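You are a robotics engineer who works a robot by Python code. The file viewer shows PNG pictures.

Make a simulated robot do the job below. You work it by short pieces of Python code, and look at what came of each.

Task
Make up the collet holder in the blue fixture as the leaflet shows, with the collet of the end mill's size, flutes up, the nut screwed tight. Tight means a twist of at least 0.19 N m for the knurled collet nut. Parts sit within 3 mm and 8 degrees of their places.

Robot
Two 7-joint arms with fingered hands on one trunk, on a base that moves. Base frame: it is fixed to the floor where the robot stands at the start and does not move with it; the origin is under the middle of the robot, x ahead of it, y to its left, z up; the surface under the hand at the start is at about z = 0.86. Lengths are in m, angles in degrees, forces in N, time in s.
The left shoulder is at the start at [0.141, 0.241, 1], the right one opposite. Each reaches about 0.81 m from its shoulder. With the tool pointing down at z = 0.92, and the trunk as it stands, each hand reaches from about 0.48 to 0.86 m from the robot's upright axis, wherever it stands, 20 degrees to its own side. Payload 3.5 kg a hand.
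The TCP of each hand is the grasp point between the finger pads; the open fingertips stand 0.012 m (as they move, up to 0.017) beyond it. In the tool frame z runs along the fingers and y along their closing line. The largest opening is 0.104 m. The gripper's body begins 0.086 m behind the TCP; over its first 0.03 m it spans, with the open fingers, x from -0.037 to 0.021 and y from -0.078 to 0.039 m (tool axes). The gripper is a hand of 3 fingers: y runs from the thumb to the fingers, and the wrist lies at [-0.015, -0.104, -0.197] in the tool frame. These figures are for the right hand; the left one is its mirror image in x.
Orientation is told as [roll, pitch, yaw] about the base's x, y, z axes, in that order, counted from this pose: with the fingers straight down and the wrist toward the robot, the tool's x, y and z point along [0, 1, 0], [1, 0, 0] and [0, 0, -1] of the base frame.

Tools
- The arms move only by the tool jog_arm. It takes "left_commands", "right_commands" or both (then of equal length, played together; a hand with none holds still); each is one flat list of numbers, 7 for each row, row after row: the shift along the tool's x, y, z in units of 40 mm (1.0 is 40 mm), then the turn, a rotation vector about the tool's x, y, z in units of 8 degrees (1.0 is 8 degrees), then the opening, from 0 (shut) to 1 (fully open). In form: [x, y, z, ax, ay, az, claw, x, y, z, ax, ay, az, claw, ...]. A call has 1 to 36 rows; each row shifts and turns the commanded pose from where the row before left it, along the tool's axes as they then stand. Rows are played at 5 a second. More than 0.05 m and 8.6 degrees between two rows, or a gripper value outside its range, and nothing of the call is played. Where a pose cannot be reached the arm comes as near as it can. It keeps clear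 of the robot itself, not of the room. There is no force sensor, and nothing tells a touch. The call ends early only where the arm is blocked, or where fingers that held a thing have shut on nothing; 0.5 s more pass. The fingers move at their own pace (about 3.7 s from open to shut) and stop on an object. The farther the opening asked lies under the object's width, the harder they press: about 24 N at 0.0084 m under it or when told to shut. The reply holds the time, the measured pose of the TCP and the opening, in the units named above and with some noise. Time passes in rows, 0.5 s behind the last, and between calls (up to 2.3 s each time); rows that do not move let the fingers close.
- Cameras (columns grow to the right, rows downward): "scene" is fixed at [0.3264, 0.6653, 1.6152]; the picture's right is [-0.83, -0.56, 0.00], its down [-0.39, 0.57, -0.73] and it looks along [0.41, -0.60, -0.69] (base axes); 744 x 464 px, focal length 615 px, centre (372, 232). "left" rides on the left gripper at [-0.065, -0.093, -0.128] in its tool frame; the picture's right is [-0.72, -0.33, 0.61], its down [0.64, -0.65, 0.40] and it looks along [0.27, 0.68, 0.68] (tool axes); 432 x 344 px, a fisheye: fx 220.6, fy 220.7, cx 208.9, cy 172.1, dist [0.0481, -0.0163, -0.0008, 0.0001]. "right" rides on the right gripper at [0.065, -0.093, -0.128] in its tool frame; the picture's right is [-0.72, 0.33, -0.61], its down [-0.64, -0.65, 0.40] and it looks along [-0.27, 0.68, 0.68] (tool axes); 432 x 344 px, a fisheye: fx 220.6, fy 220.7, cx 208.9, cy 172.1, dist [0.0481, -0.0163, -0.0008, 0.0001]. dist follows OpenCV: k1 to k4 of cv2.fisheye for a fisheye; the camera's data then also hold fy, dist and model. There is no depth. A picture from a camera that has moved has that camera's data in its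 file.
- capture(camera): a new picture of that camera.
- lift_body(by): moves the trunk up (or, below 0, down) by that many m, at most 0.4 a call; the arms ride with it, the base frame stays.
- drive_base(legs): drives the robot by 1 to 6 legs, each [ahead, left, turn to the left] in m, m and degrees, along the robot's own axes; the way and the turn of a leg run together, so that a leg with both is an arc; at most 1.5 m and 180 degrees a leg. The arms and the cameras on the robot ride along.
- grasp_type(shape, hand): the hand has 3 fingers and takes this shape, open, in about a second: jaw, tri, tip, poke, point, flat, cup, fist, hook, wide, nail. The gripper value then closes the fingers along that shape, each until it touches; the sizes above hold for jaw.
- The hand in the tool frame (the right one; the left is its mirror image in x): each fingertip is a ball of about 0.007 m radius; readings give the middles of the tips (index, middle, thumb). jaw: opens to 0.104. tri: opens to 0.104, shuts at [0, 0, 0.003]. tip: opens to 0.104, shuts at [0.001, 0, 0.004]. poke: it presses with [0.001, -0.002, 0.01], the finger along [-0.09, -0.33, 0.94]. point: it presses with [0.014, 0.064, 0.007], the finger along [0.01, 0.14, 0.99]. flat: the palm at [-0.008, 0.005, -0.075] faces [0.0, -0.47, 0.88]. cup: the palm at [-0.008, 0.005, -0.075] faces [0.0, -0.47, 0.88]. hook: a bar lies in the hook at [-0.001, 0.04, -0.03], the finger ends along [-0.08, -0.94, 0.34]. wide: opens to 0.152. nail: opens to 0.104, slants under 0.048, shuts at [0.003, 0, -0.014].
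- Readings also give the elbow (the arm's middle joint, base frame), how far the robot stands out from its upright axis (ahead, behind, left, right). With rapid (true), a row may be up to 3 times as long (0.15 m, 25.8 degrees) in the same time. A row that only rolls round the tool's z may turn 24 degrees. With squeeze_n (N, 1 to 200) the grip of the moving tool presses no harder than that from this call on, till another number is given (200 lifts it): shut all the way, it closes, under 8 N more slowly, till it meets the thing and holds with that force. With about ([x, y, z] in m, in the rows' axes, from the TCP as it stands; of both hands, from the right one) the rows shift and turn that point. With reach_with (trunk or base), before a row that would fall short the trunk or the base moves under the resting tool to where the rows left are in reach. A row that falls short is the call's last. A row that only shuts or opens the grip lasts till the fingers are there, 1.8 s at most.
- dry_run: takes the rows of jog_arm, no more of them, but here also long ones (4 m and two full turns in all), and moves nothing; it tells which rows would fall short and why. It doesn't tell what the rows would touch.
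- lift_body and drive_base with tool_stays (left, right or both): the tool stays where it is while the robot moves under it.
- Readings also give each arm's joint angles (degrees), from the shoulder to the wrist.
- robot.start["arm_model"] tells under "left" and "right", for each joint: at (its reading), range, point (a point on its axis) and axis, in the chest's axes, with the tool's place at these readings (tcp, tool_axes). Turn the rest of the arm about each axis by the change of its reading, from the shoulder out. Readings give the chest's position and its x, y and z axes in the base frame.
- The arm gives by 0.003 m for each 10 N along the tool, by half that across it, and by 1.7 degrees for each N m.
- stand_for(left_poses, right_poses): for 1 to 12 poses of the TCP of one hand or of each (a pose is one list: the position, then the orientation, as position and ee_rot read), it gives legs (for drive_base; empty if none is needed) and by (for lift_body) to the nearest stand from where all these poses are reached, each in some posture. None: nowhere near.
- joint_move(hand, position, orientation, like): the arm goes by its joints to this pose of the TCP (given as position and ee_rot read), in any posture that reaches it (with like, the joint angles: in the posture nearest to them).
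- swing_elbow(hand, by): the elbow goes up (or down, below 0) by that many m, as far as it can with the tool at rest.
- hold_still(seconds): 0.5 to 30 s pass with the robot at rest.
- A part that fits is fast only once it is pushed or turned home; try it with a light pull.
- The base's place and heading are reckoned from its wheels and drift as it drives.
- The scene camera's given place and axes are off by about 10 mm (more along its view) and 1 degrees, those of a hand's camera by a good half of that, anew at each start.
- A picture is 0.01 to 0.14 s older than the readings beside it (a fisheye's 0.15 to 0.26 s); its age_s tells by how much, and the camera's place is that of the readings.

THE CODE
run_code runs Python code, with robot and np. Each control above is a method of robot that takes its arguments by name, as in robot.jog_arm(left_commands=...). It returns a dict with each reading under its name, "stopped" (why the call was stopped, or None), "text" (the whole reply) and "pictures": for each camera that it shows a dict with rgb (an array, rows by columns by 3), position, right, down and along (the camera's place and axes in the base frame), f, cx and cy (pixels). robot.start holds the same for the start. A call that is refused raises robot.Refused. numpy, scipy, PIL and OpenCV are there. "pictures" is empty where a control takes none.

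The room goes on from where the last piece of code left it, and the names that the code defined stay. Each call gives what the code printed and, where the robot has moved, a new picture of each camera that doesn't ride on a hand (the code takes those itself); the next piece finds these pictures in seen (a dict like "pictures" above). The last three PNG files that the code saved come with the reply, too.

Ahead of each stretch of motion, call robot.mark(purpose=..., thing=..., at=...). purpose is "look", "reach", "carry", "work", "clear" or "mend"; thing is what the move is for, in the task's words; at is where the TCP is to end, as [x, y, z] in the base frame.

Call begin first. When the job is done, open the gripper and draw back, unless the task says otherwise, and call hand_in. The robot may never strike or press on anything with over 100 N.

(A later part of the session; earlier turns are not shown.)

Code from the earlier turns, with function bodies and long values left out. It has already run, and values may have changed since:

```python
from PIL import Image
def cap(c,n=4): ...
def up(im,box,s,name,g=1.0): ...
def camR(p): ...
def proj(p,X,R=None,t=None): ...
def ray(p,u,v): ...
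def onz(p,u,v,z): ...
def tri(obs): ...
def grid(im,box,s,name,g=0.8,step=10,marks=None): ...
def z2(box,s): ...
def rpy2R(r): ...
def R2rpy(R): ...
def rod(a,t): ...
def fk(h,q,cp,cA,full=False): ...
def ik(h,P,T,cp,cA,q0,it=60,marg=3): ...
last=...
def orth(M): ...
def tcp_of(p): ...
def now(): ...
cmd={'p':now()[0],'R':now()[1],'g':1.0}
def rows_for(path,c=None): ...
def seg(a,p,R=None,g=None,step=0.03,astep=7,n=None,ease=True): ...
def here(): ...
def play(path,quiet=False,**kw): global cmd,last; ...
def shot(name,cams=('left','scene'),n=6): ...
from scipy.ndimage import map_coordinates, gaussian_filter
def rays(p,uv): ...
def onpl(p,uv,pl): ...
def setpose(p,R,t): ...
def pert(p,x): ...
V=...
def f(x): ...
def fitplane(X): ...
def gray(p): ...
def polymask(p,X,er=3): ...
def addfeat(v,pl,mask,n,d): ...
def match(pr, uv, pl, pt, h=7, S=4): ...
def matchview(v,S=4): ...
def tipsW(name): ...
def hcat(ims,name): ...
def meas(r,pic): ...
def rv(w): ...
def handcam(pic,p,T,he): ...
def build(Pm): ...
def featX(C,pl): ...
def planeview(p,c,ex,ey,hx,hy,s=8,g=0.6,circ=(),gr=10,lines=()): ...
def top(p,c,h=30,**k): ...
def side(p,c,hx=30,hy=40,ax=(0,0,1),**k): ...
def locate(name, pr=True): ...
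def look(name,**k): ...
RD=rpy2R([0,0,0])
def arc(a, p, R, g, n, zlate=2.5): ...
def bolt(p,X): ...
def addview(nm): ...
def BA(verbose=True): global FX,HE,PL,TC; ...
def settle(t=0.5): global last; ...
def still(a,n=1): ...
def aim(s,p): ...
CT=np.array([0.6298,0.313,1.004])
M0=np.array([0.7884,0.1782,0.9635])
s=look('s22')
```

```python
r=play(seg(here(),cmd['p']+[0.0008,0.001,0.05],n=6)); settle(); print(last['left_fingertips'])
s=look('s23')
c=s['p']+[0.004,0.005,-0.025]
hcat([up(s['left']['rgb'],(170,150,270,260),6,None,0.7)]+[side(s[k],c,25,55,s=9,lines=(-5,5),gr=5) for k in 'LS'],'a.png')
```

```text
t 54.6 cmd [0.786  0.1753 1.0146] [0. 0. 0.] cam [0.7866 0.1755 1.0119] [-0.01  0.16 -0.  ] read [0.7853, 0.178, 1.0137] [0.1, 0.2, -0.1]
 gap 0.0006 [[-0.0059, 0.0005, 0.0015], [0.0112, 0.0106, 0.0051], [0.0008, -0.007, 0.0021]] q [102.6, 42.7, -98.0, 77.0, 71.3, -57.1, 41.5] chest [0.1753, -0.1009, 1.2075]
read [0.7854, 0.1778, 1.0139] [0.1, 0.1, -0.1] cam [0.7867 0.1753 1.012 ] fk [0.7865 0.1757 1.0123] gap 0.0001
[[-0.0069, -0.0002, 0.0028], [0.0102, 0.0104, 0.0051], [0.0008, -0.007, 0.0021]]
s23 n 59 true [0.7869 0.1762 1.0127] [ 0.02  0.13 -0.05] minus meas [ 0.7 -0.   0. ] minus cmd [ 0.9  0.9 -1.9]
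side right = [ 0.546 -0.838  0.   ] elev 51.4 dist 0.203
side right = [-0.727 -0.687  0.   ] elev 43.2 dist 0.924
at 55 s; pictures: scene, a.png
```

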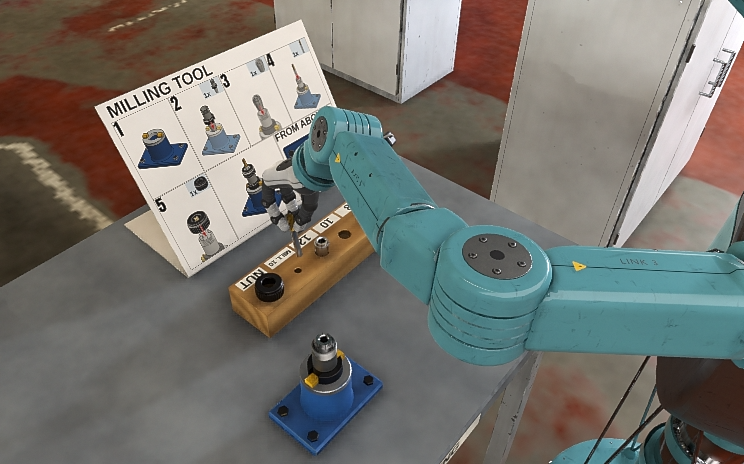

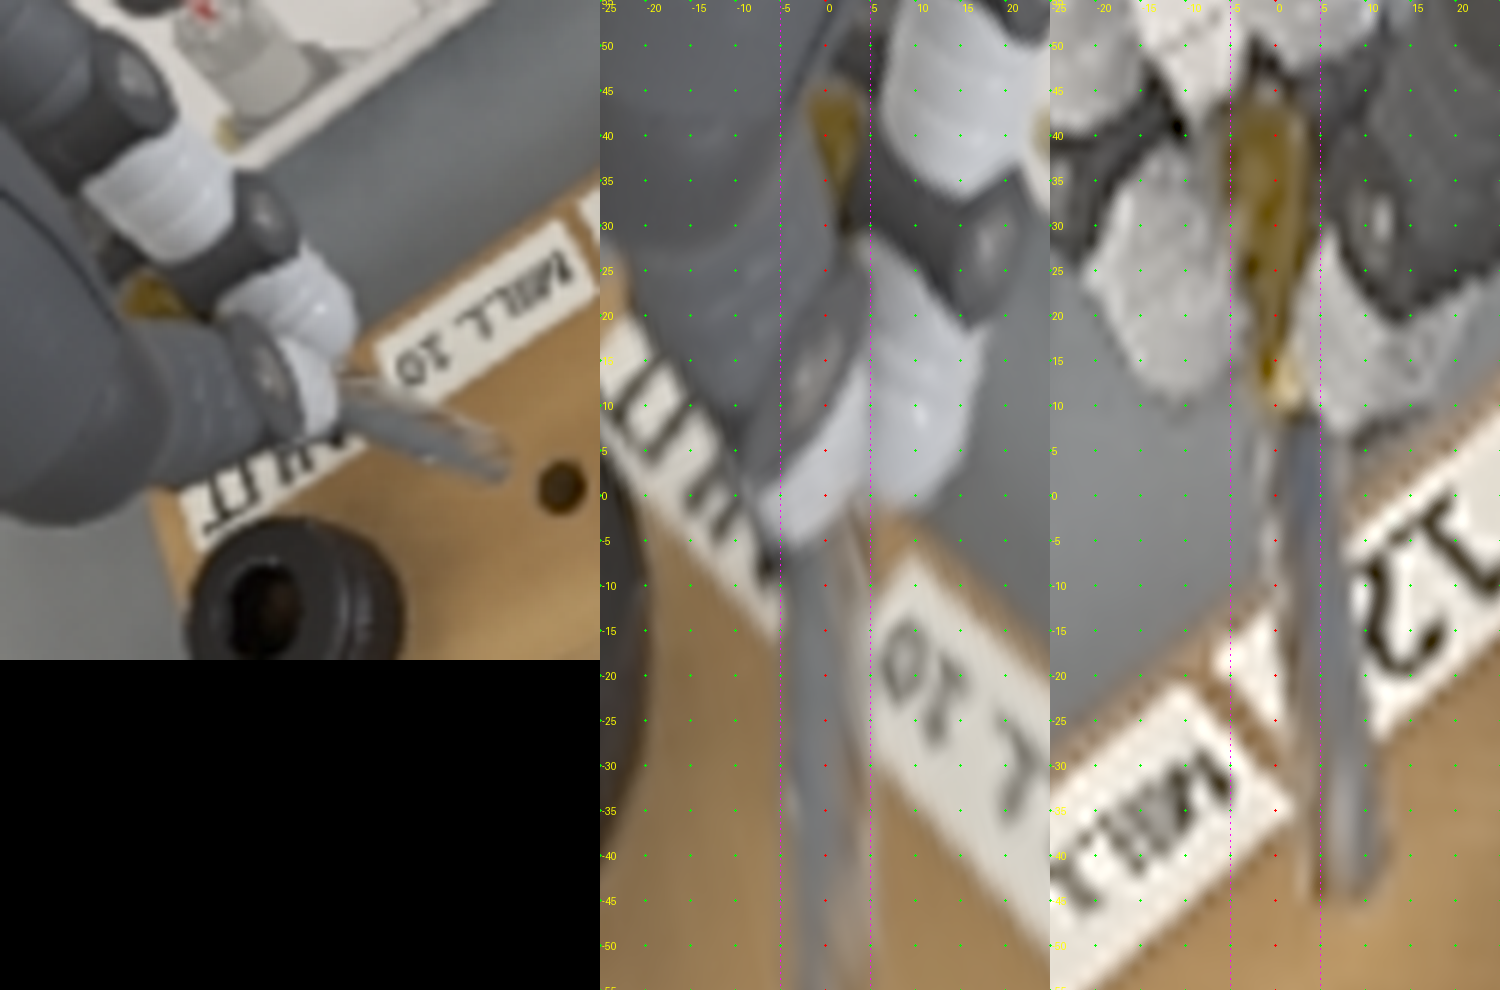

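```python
def sidept(p,c,x,y):
    d=np.array(c)-p['position']; e=np.cross(d,[0,0,1.]); e/=np.linalg.norm(e); return np.array(c)+e*x/1000+np.array([0,0,y/1000])
def axis2(s,c,Lp,Sp):
    N=[];b=[]
    for k,pp in(('L',Lp),('S',Sp)):
        o=s[k]['position']; A,B=[sidept(s[k],c,*q) for q in pp]; n=np.cross(A-o,B-o); n/=np.linalg.norm(n); N.append(n); b.append(n@o)
    ax=np.cross(*N); ax/=np.linalg.norm(ax); ax*=np.sign(ax[2])
    P=np.linalg.solve(np.array(N+[ax]),b+[ax@c])
    def on(k,q):
        o=s[k]['position']; d=sidept(s[k],c,*q)-o; t=np.linalg.lstsq(np.c_[ax,-d],o-P,rcond=None)[0]; return P+ax*t[0]
    return ax,on('S',Sp[0]),on('S',Sp[1]),on
ax,tp,bt,on=axis2(s,c,[(-0.2,0),(1.2,-50)],[(-1.3,39.5),(7.7,-41)])
print(ax,tp,bt,np.linalg.norm(tp-bt))
max_t=s['T'].T@ax; mb_t=s['T'].T@(bt-s['p']); print(max_t,mb_t)
def plumb(s,ax_t,pt_t,goal):
    a=s['T']@ax_t; w=np.cross(a,[0,0,1.]); D=rv(w/np.linalg.norm(w)*np.arcsin(np.linalg.norm(w)))
    return aim(s,np.array(goal)-D@s['T']@pt_t),D@cmd['R']
pg,RM=plumb(s,max_t,mb_t,[0.6298,0.313,1.018]); print(pg,R2rpy(RM))
r=play(arc(here(),pg,RM,0.0,14,zlate=-2.0)); settle(); print(last['left_fingertips'])
s=look('s24'); c=CT+[0,0,0.04]
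hcat([up(s['left']['rgb'],(180,150,290,270),6,None,0.7)]+[side(s[k],c,20,60,s=9,lines=(-5,5),gr=5) for k in 'LS'],'a.png')
```

```text
[0.07144237 0.0843877  0.99386855] [0.79101588 0.18297412 1.02825222] [0.78516743 0.17606593 0.94689163] 0.08186252027651546
[ 0.08476451  0.06903571 -0.99400656] [-0.00019579 -0.00154834  0.06584423]
[0.62588194 0.30671346 1.08547877] [ 4.85324723 -4.09683628 -0.17368925]
t 58.3 cmd [0.6259 0.3067 1.0855] [ 4.85 -4.1  -0.17] cam [0.6278 0.3075 1.0825] [ 4.85 -4.23 -0.26] read [0.6258, 0.3082, 1.0831] [4.9, -4.3, -0.2]
 gap 0.0001 [[-0.0069, -0.0002, 0.0028], [0.0102, 0.0104, 0.0051], [0.0008, -0.007, 0.0021]] q [114.3, 82.0, -95.0, 115.1, 70.2, -67.7, 35.0] chest [0.1741, -0.1007, 1.2069]
read [0.6257, 0.3084, 1.083] [4.9, -4.2, -0.2] cam [0.6277 0.3078 1.0824] fk [0.6248 0.3076 1.0836] gap 0.0001
[[-0.0069, -0.0002, 0.0028], [0.0102, 0.0104, 0.0051], [0.0008, -0.007, 0.0021]]
s24 n 54 true [0.6266 0.308  1.0836] [ 4.87 -4.22 -0.28] minus meas [0.5 0.  0.6] minus cmd [ 0.7  1.3 -1.9]
side right = [ 0.57  -0.822  0.   ] elev 48.7 dist 0.212
side right = [-0.764 -0.645  0.   ] elev 50.9 dist 0.742
at 59 s; pictures: scene, a.png
```

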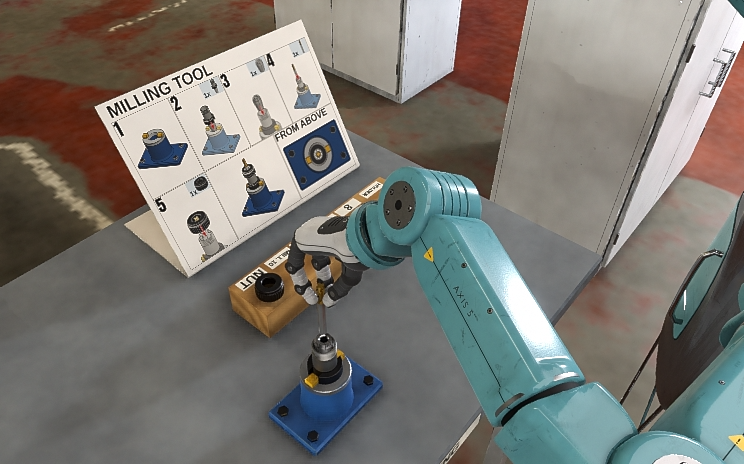

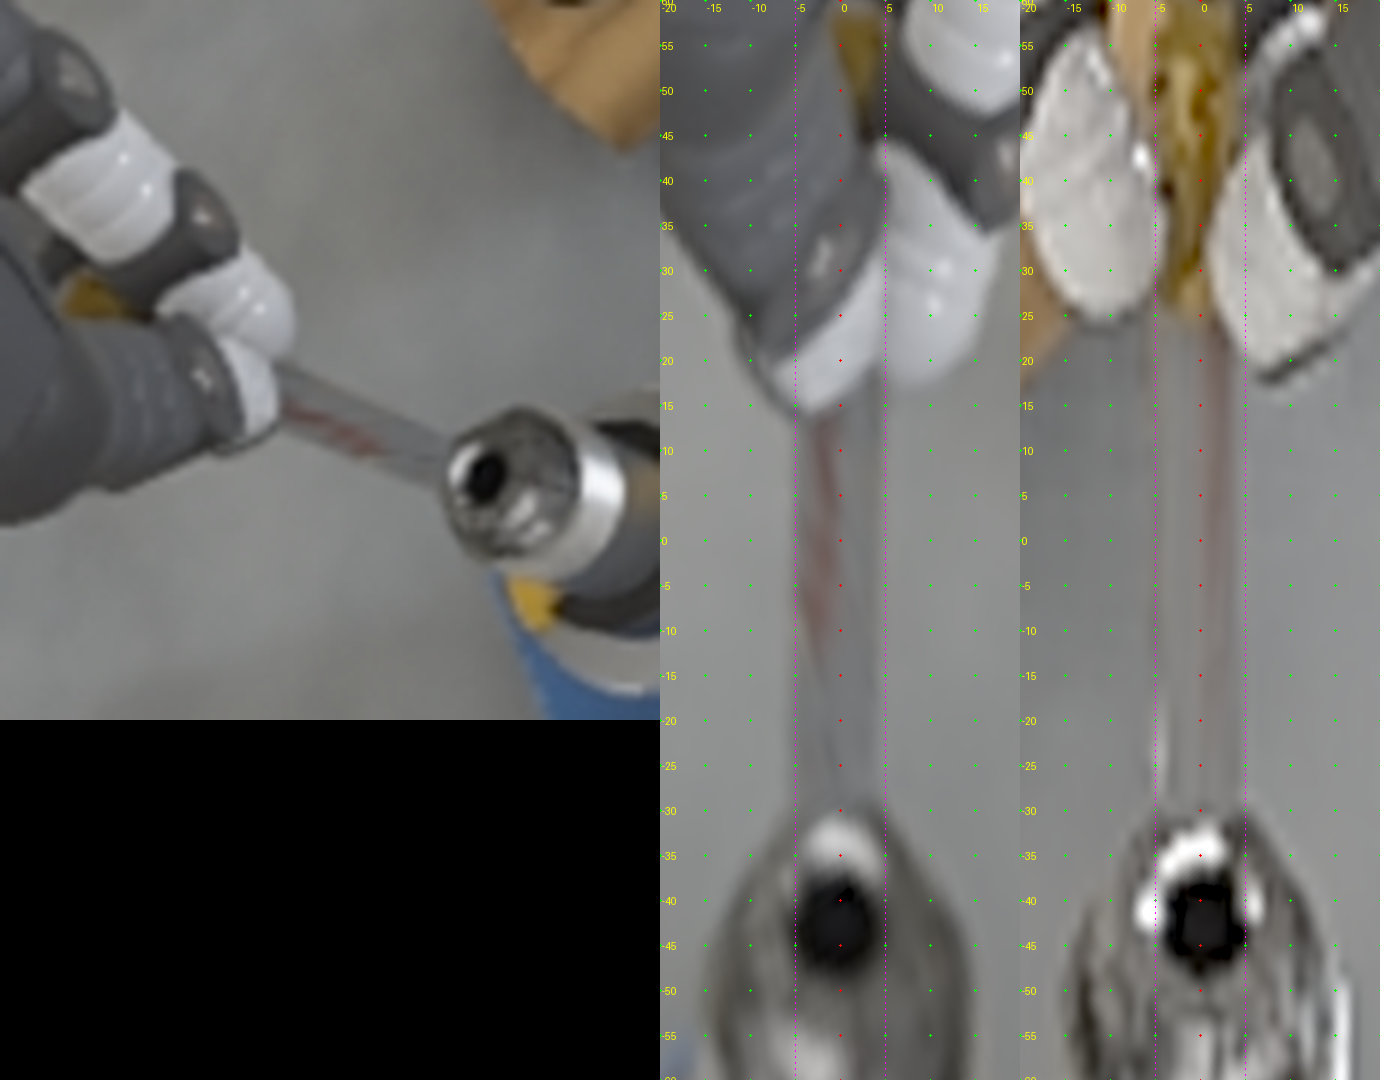

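```python
from PIL import ImageOps
def stretch(I,lo=70,hi=190): return Image.fromarray(np.clip((np.asarray(I).astype(float)-lo)/(hi-lo)*255,0,255).astype(np.uint8))
s=look('s24',n=16)
hcat([stretch(side(s[k],CT+[0,0,0.018],18,34,s=18,gr=5)) for k in 'LS'],'a.png')
def prof(p,c,y0,y1,xs=np.arange(-9,9.1,0.5)):
    X=np.array([[sidept(p,c,x,y) for x in xs] for y in np.linspace(y0,y1,12)]); uv=proj(p,X.reshape(-1,3))
    return map_coordinates(p['rgb'].mean(2),[uv[:,1],uv[:,0]],order=3).reshape(12,-1).mean(0)
np.set_printoptions(linewidth=220,suppress=True)
print(np.arange(-9,9.1,0.5))
for k in 'LS':
    for y0,y1 in((40,50),(15,22),(-3,0)): print(k,y0,prof(s[k],CT,y0,y1).round().astype(int))
```

```text
s24 n 54 true [0.6266 0.308  1.0836] [ 4.87 -4.22 -0.28] minus meas [0.5 0.  0.6] minus cmd [ 0.7  1.3 -1.9]
side right = [ 0.57  -0.822  0.   ] elev 52.3 dist 0.229
side right = [-0.764 -0.645  0.   ] elev 51.9 dist 0.76
[-9.  -8.5 -8.  -7.5 -7.  -6.5 -6.  -5.5 -5.  -4.5 -4.  -3.5 -3.  -2.5 -2.  -1.5 -1.  -0.5  0.   0.5  1.   1.5  2.   2.5  3.   3.5  4.   4.5  5.   5.5  6.   6.5  7.   7.5  8.   8.5  9. ]
L 40 [101 101 101 101 102 101  99  91  80  71  66  63  60  56  52  50  53  59  65  70  71  71  70  70  69  70  73  79  87  93  95  95  94  94  94  93  93]
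L 15 [96 96 96 96 95 92 85 78 72 68 66 66 67 67 66 64 63 65 68 69 70 69 69 69 70 73 79 85 90 91 91 90 90 90 90 90 91]
L -3 [61 61 59 55 49 42 37 32 25 16  9  4  3  4  4  4  4  4  4  4  4  4  3  3  5  9 15 21 27 32 35 37 39 39 38 37 36]
S 40 [77 77 78 79 80 81 80 79 77 78 83 87 88 86 85 84 84 84 81 77 71 68 67 69 72 76 84 91 97 97 96 94 94 95 95 96 96]
S 15 [ 87  87  87  86  85  85  87  95 108 116 110  92  80  79  84  88  89  87  84  81  80  81  81  80  79  78  79  85  93  98  98  96  95  96  97  97  98]
S -3 [ 73  62  57  75 126 191 241 257 231 166  88  31   6   0   1   4   7   7   7   6   6   6   5   4   2   5  17  42  84 136 166 147  95  54  47  57  62]
at 59 s; pictures: a.png
```

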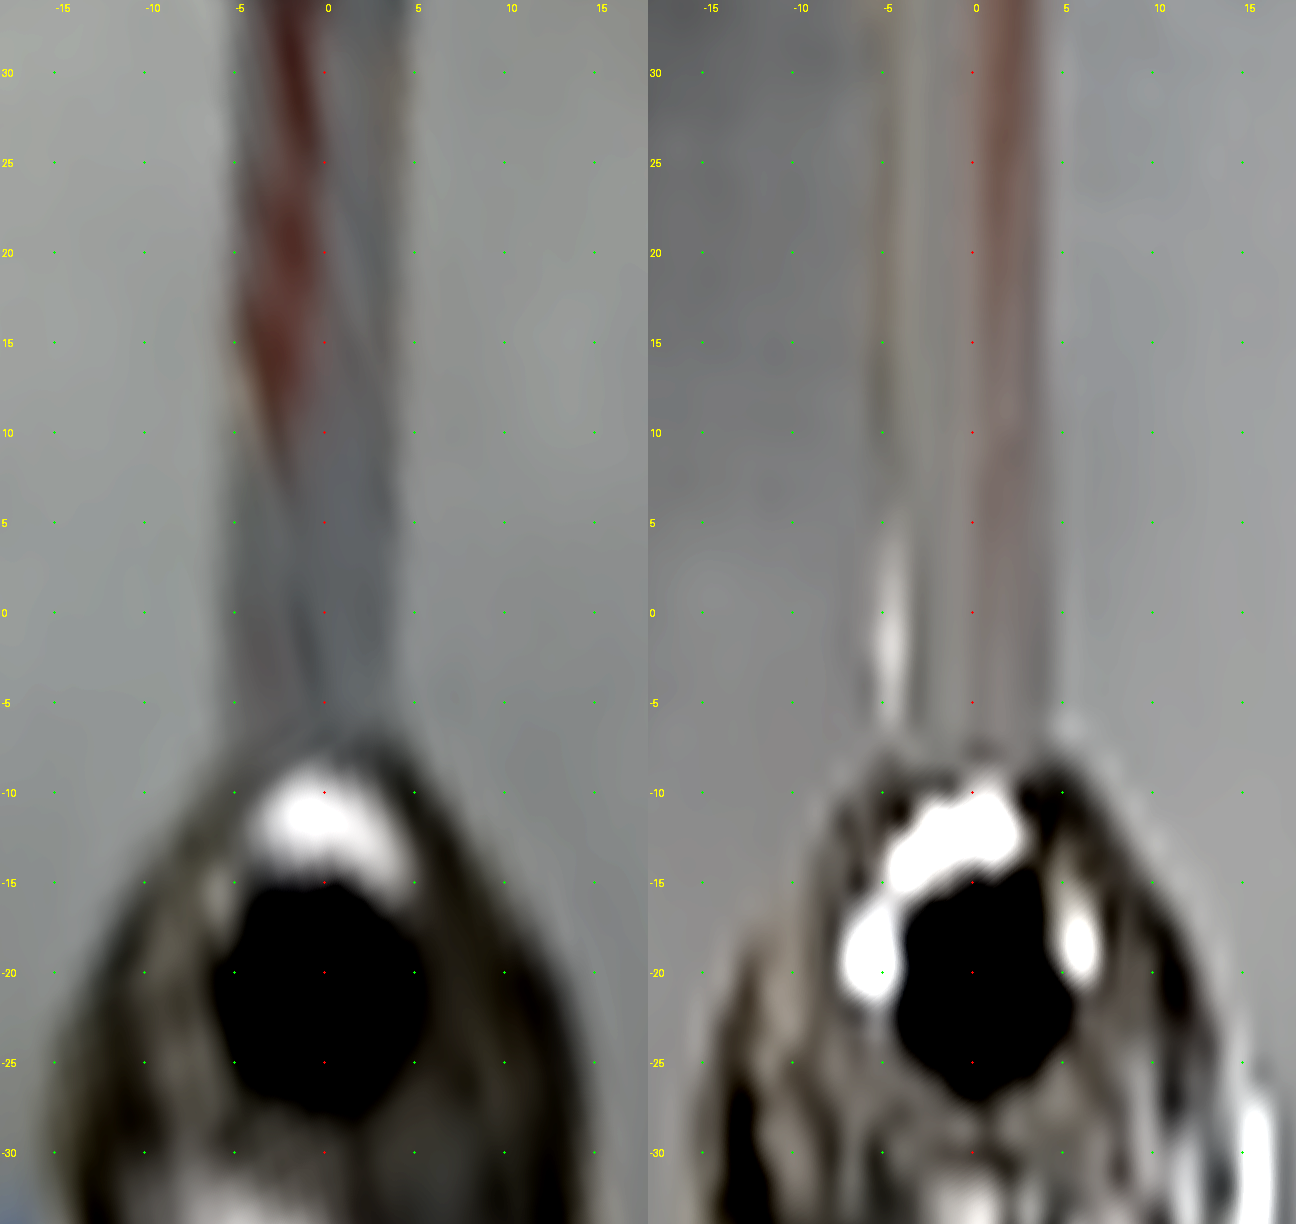

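```python
ax,tp,bt,on=axis2(s,CT,[(-0.3,45),(-0.8,18)],[(-0.75,45),(-0.4,14)]); print(ax,bt)
max_t=s['T'].T@ax; mb_t=s['T'].T@(bt-s['p'])
_,_,cb,_=axis2(s,CT,[(-0.35,45),(-0.35,18)],[(0.2,45),(0.2,0)]); print(cb)
pg,RM=plumb(s,max_t,mb_t,np.r_[cb[:2],1.007]); print(pg,R2rpy(RM))
r=play(seg(here(),pg,RM,n=4)); settle()
s=look('s25',n=12)
hcat([stretch(side(s[k],CT+[0,0,0.012],18,34,s=18,gr=5),30,190) for k in 'LS'],'a.png')
for k in 'LS':
    for y0,y1 in((35,42),(13,18)): print(k,y0,prof(s[k],CT,y0,y1).round().astype(int))
```

```text
[ 0.02172243 -0.00776291  0.9997339 ] [0.62957966 0.31388019 1.01904712]
[0.62940868 0.31315383 1.0044865 ]
[0.62430941 0.30648796 1.07339604] [ 4.41031148 -5.34275864 -0.13724089]
t 59.8 cmd [0.6243 0.3065 1.0734] [ 4.41 -5.34 -0.14] cam [0.6255 0.3067 1.0711] [ 4.34 -5.18 -0.16] read [0.6231, 0.3086, 1.0716] [4.4, -5.2, -0.2]
 gap 0.0001 [[-0.0069, -0.0002, 0.0028], [0.0102, 0.0104, 0.0051], [0.0008, -0.007, 0.0021]] q [112.5, 83.4, -95.7, 116.6, 68.2, -64.9, 36.5] chest [0.1741, -0.1006, 1.2069]
read [0.6232, 0.3086, 1.0717] [4.4, -5.2, -0.2] cam [0.6256 0.3067 1.0712] fk [0.6232 0.3074 1.0705] gap 0.0001
s25 n 52 true [0.625  0.3076 1.0709] [ 4.35 -5.16 -0.21] minus meas [ 1.   0.1 -0.3] minus cmd [ 0.7  1.1 -2.5]
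side right = [ 0.555 -0.832  0.   ] elev 50.6 dist 0.224
side right = [-0.764 -0.645  0.   ] elev 52.2 dist 0.764
L 35 [100  98  94  94  94  92  88  82  78  77  80  81  79  74  71  70  68  66  65  66  68  68  68  67  64  63  66  74  84  90  93  94  94  94  94  94  93]
L 13 [98 98 98 98 97 94 89 83 79 77 75 71 66 64 64 64 64 66 67 69 69 69 68 69 69 71 75 82 88 92 93 93 93 93 92 92 92]
S 35 [ 80  81  82  82  83  83  83  84  84  82  78  77  80  84  86  86  86  86  86  84  82  80  80  80  80  78  74  73  77  87  96  99  99  99 100 101 101]
S 13 [88 87 87 87 86 86 85 85 86 86 83 80 79 83 87 88 86 84 82 82 84 88 92 93 91 85 79 78 82 87 91 94 95 95 95 95 96]
at 60 s; pictures: scene, a.png
```

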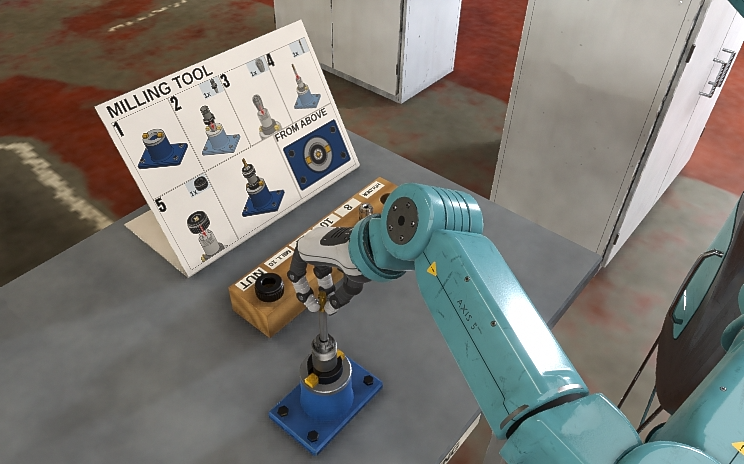

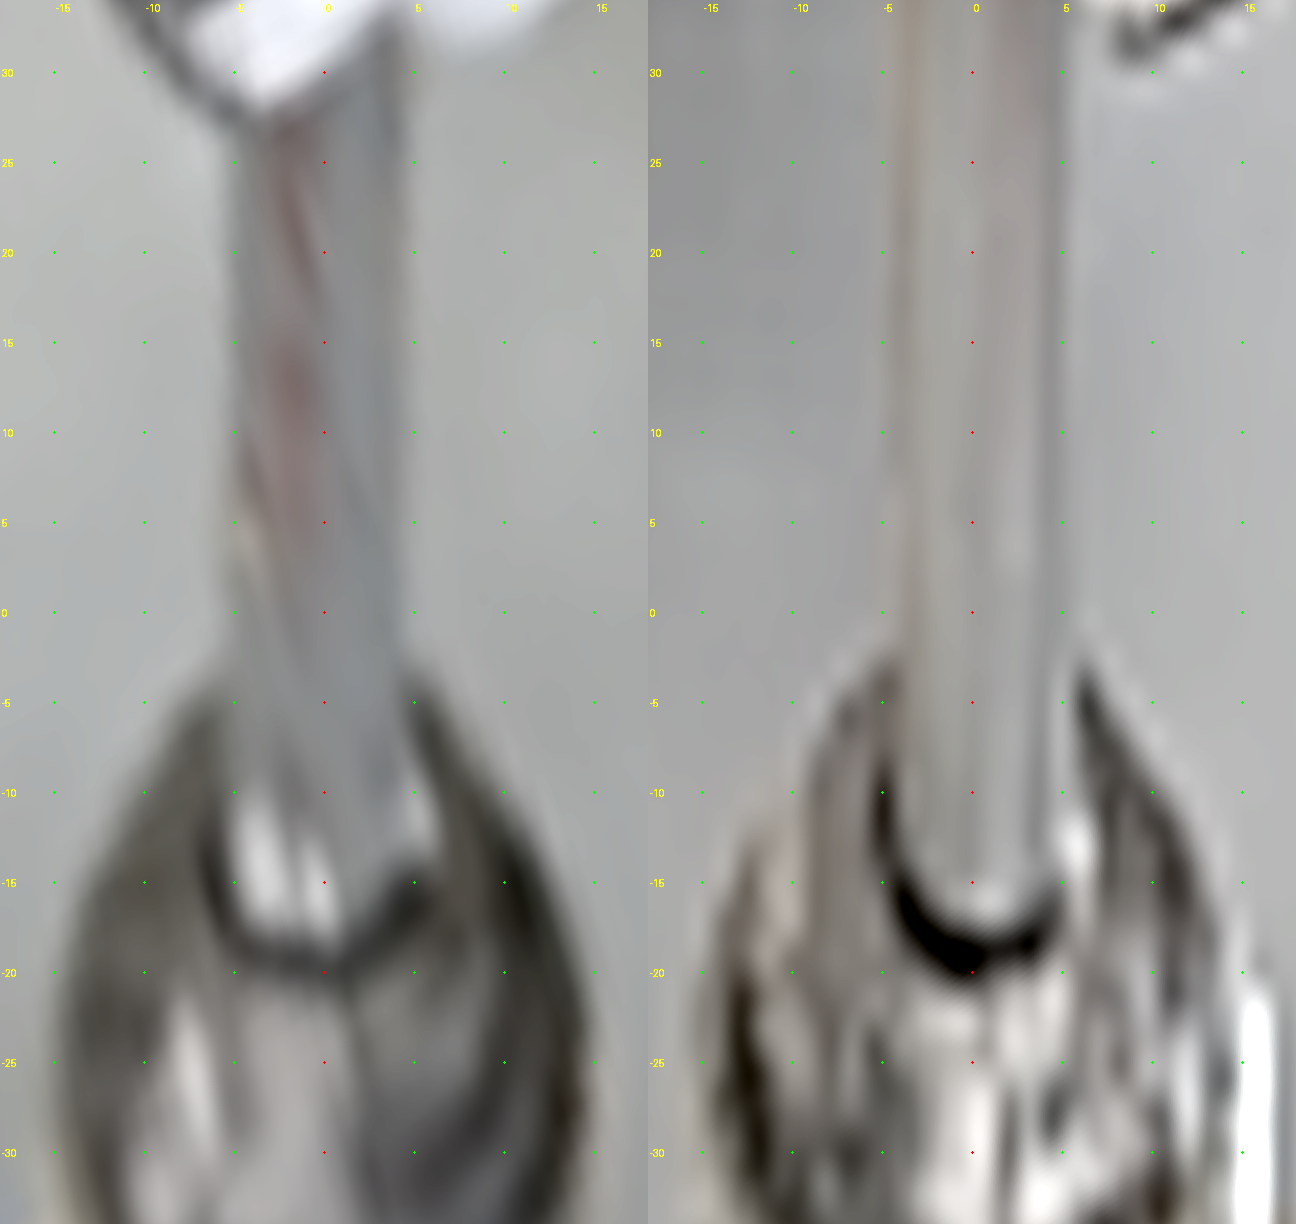

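```python
p1=cmd['p'].copy()
r=play([(p1+[0,0,-z],RM,0.0) for z in(0.002,0.005,0.009,0.014,0.020,0.026,0.030)]); settle()
s=look('s26')
hcat([up(s['left']['rgb'],(180,150,290,270),6,None,0.7)]+[side(s[k],CT+[0,0,0.02],20,45,s=10,lines=(-5,5),gr=5) for k in 'LS'],'a.png')
```

```text
t 62.2 cmd [0.6243 0.3065 1.0434] [ 4.41 -5.34 -0.14] cam [0.6269 0.3057 1.0409] [ 4.22 -5.18 -0.12] read [0.6246, 0.3076, 1.0399] [4.4, -5.2, -0.2]
 gap 0.0001 [[-0.0069, -0.0002, 0.0028], [0.0102, 0.0104, 0.0051], [0.0008, -0.007, 0.0021]] q [108.8, 83.9, -97.4, 117.2, 64.3, -60.7, 38.8] chest [0.1741, -0.1007, 1.2069]
read [0.6246, 0.3077, 1.0397] [4.4, -5.2, -0.2] cam [0.6268 0.3059 1.0407] fk [0.6241 0.3077 1.041 ] gap 0.0001
s26 n 46 true [0.6257 0.3075 1.0411] [ 4.35 -5.21 -0.21] minus meas [0.6 0.4 0.6] minus cmd [ 1.4  1.  -2.3]
side right = [ 0.558 -0.83   0.   ] elev 43.6 dist 0.196
side right = [-0.764 -0.645  0.   ] elev 51.8 dist 0.758
at 63 s; pictures: scene, a.png
```

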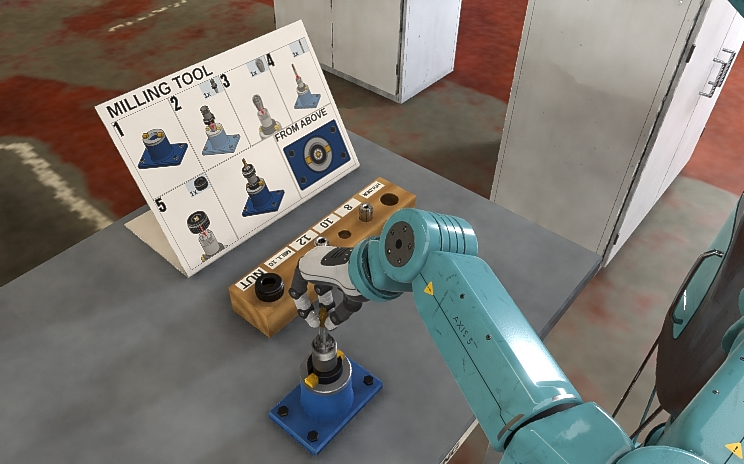

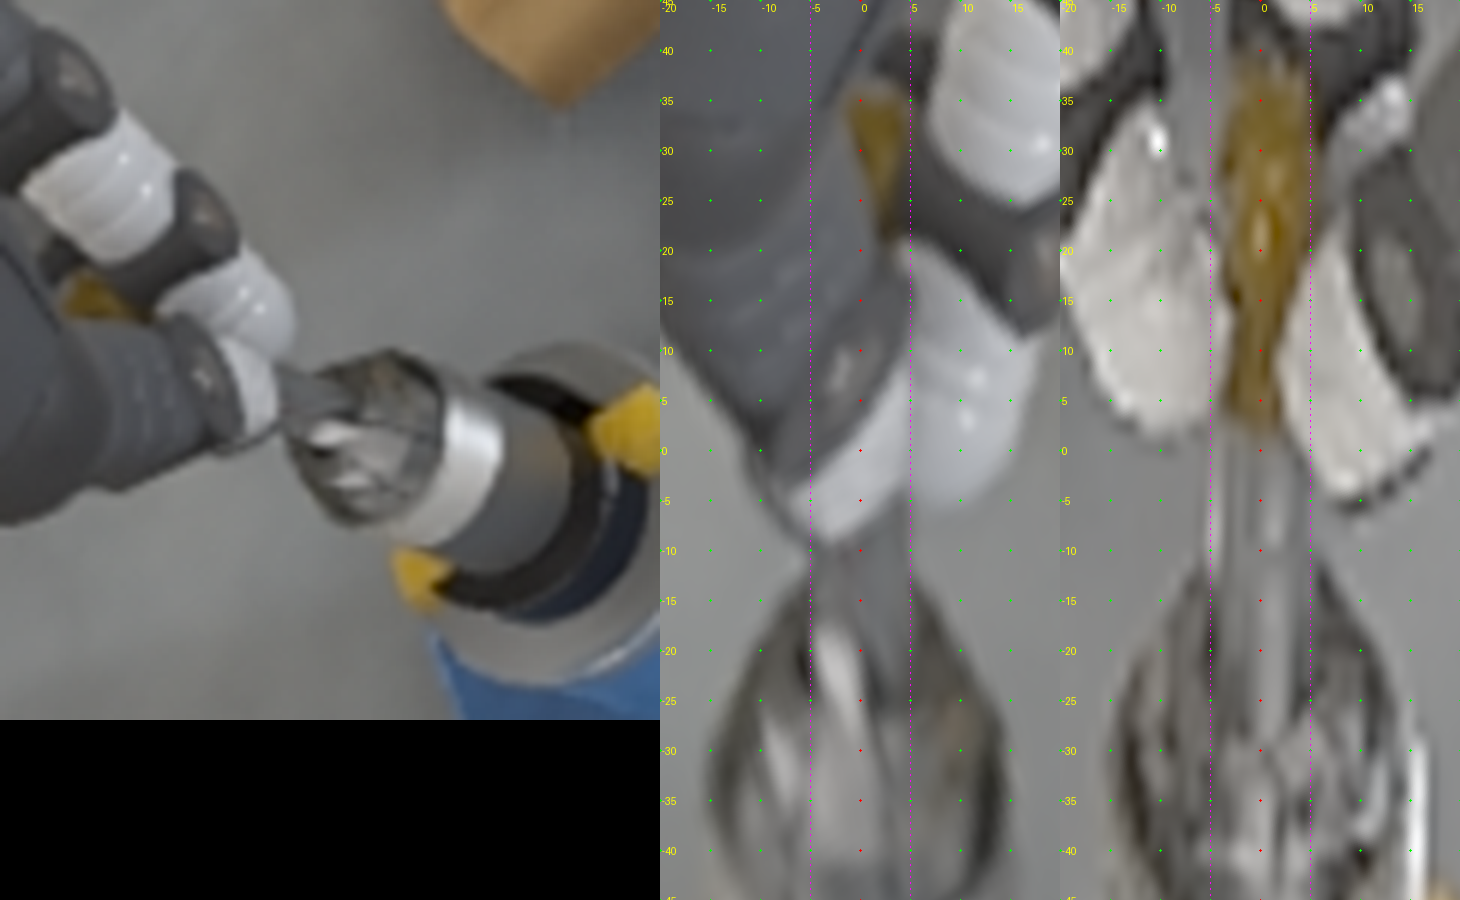

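```python
p1=cmd['p'].copy()
r=play([(p1+[-0.0002,0.0003,-z],RM,0.0) for z in(0.004,0.009,0.013,0.016,0.018,0.0195)]); settle()
s=look('s27')
hcat([up(s['left']['rgb'],(180,150,290,270),6,None,0.7)]+[side(s[k],CT+[0,0,0.02],20,45,s=10,lines=(-5,5),gr=5) for k in 'LS'],'a.png')
```

```text
t 64.2 cmd [0.6241 0.3068 1.0239] [ 4.41 -5.34 -0.14] cam [0.6258 0.3076 1.0214] [ 4.25 -5.11 -0.16] read [0.6246, 0.3089, 1.022] [4.4, -5.2, -0.2]
 gap 0.0001 [[-0.0069, -0.0002, 0.0028], [0.0102, 0.0104, 0.0051], [0.0008, -0.007, 0.0021]] q [106.2, 84.3, -98.6, 117.5, 61.5, -57.9, 40.4] chest [0.1741, -0.1007, 1.2069]
read [0.6246, 0.3089, 1.022] [4.4, -5.2, -0.2] cam [0.6259 0.3076 1.0214] fk [0.6231 0.3084 1.0212] gap 0.0001
s27 n 37 true [0.6247 0.3087 1.0215] [ 4.34 -5.16 -0.21] minus meas [ 0.2  0.4 -0. ] minus cmd [ 0.6  1.9 -2.4]
side right = [ 0.548 -0.836  0.   ] elev 39.2 dist 0.184
side right = [-0.764 -0.645  0.   ] elev 51.8 dist 0.758
at 65 s; pictures: scene, a.png
```

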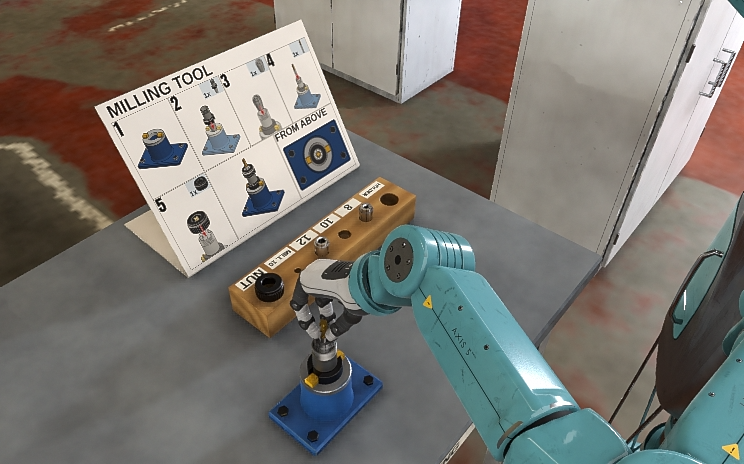

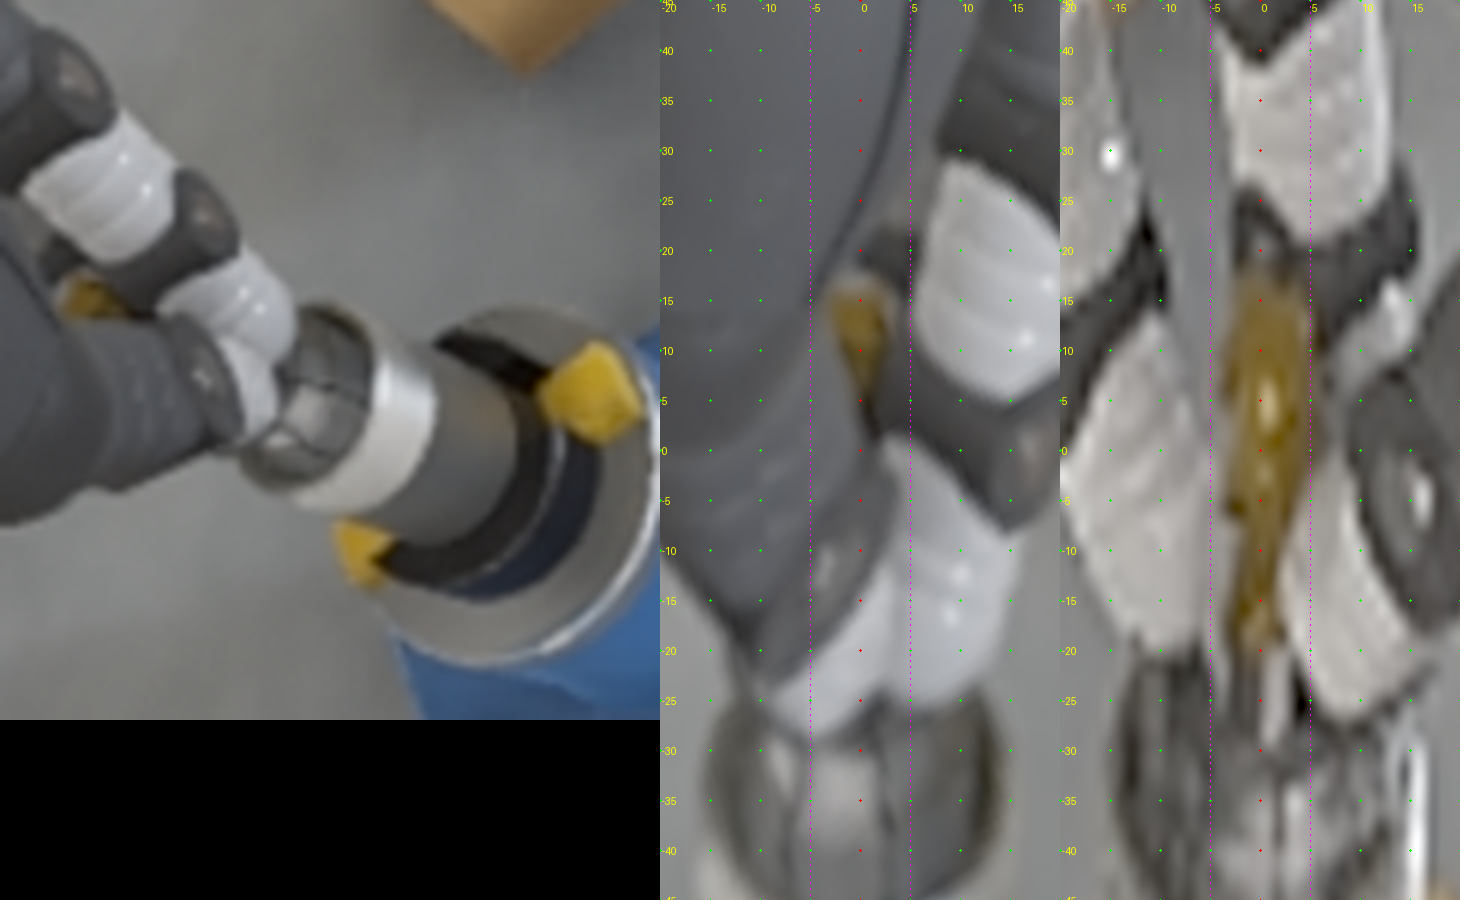

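```python
p1=cmd['p'].copy()
r=play([(p1+[0.0002,-0.0002,-z],RM,0.0) for z in(0.002,0.0035,0.0045)]); settle()
s=look('s28')
hcat([up(s['left']['rgb'],(180,150,290,270),6,None,0.7)]+[side(s[k],CT+[0,0,0.02],20,45,s=10,lines=(-5,5),gr=5) for k in 'LS'],'a.png')
```

```text
t 65.8 cmd [0.6243 0.3066 1.0194] [ 4.41 -5.34 -0.14] cam [0.6258 0.3056 1.0196] [ 4.29 -5.39 -0.2 ] read [0.6243, 0.3065, 1.0206] [4.4, -5.4, -0.3]
 gap 0.0003 [[-0.0027, 0.0002, 0.0025], [0.0115, 0.0112, 0.0055], [0.0041, -0.006, 0.0017]] q [105.8, 84.2, -98.7, 117.6, 60.8, -57.4, 40.9] chest [0.1738, -0.1011, 1.207]
read [0.6243, 0.3062, 1.0204] [4.4, -5.4, -0.3] cam [0.6258 0.3055 1.0195] fk [0.624  0.3063 1.0196] gap 0.0002
s28 n 37 true [0.6254 0.3068 1.0195] [ 4.34 -5.41 -0.3 ] minus meas [ 0.7  0.8 -0.3] minus cmd [1.1 0.2 0.1]
side right = [ 0.558 -0.83   0.   ] elev 38.4 dist 0.183
side right = [-0.764 -0.645  0.   ] elev 51.8 dist 0.758
at 66 s; pictures: scene, a.png
```

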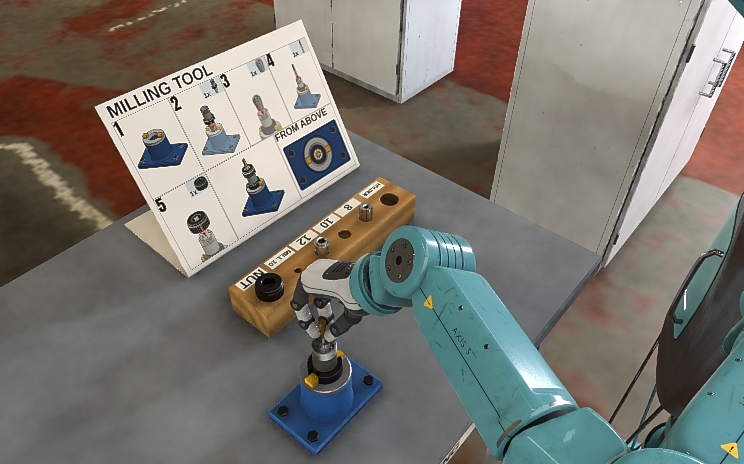

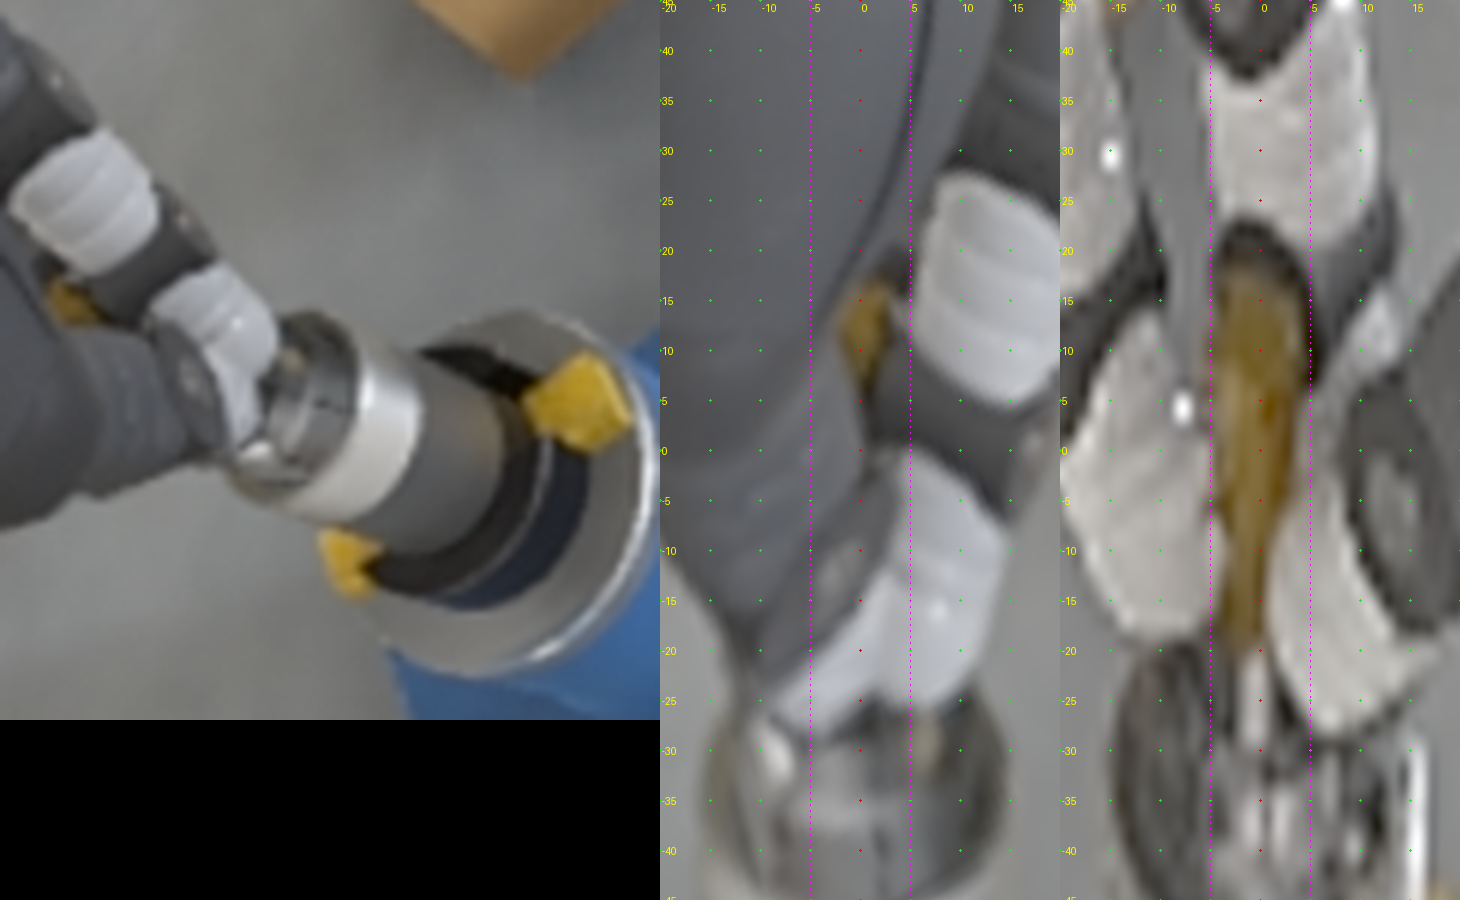

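```python
robot.mark(purpose='clear',thing='end mill',at=[0.627,0.31,1.06])
p1=cmd['p']+[0,0,0.003]
r=play([(p1,RM,0.1),(p1,RM,0.25)])
s=look('s29')
I1=[side(s[k],CT+[0,0,0.02],20,45,s=10,lines=(-5,5),gr=5) for k in 'LS']
assert last['left_finger_gap']>0.02
p2=p1+[0.002,0.002,0]
a=[(p2+[0,0,z],RM,g) for z,g in((0.005,0.3),(0.016,0.35),(0.03,0.4),(0.041,0.45))]
N0=np.array([0.7932,0.2385,0.935])
robot.mark(purpose='reach',thing='collet nut',at=[0.792,0.237,0.928])
r=play(a+arc(a[-1],aim(s,[N0[0]-0.0015,N0[1]-0.001,0.968]),RD,0.58,9)); settle()
s=look('s30'); up(s['left']['rgb'],None,3,'a.png',0.6)
hcat(I1+[side(s['S'],CT+[0,0,0.02],20,45,s=10,lines=(-5,5),gr=5)],'b.png')
hcat([side(p,N0-[0,0,0.011],28,45,s=8,lines=(-21,21),g=0.45) for p in (s['L'],s['S'],V['s20'],V['s27'])],'c.png')
```

```text
t 67.9 cmd [0.6243 0.3066 1.0224] [ 4.41 -5.34 -0.14] cam [0.6257 0.3077 1.0195] [ 4.36 -5.13 -0.15] read [0.6242, 0.3085, 1.0195] [4.5, -5.3, -0.3]
 gap 0.0261 [[-0.0063, 0.0196, 0.0046], [0.0108, 0.0207, 0.0044], [-0.0007, -0.0206, 0.0035]] q [105.9, 84.3, -98.5, 117.5, 61.2, -57.7, 40.6] chest [0.1741, -0.1007, 1.2069]
s29 n 38 true [0.6248 0.3083 1.0198] [ 4.36 -5.19 -0.18] minus meas [0.4 0.  0.1] minus cmd [ 0.5  1.7 -2.6]
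side right = [ 0.551 -0.834  0.   ] elev 38.7 dist 0.183
side right = [-0.764 -0.645  0.   ] elev 51.8 dist 0.758
t 70.9 cmd [0.7912 0.2358 0.9706] [-0.  0.  0.] cam [0.7922 0.2366 0.9691] [ 0.31 -0.05 -0.1 ] read [0.7893, 0.2379, 0.9685] [0.3, -0.1, -0.1]
 gap 0.06 [[-0.0061, 0.0369, 0.0046], [0.011, 0.037, 0.0036], [0.0003, -0.0381, 0.0027]] q [97.8, 46.6, -99.0, 71.3, 73.7, -49.2, 32.7] chest [0.1744, -0.1004, 1.2083]
read [0.789, 0.2379, 0.9685] [0.5, -0.2, -0.1] cam [0.7934 0.2364 0.9691] fk [0.7898 0.2372 0.969 ] gap 0.06
s30 n 40 true [0.7913 0.2373 0.9686] [ 0.31 -0.22 -0.12] minus meas [ 0.6  0.2 -0.3] minus cmd [ 0.   1.5 -1.9]
side right = [-0.764 -0.645  0.   ] elev 51.8 dist 0.758
side right = [ 0.532 -0.847  0.   ] elev 55.0 dist 0.216
side right = [-0.681 -0.733  0.   ] elev 47.6 dist 0.942
side right = [ 0.759 -0.651  0.   ] elev 45.8 dist 0.24
side right = [ 0.012 -1.     0.   ] elev 37.4 dist 0.356
at 72 s; pictures: scene, a.png, b.png, c.png
```

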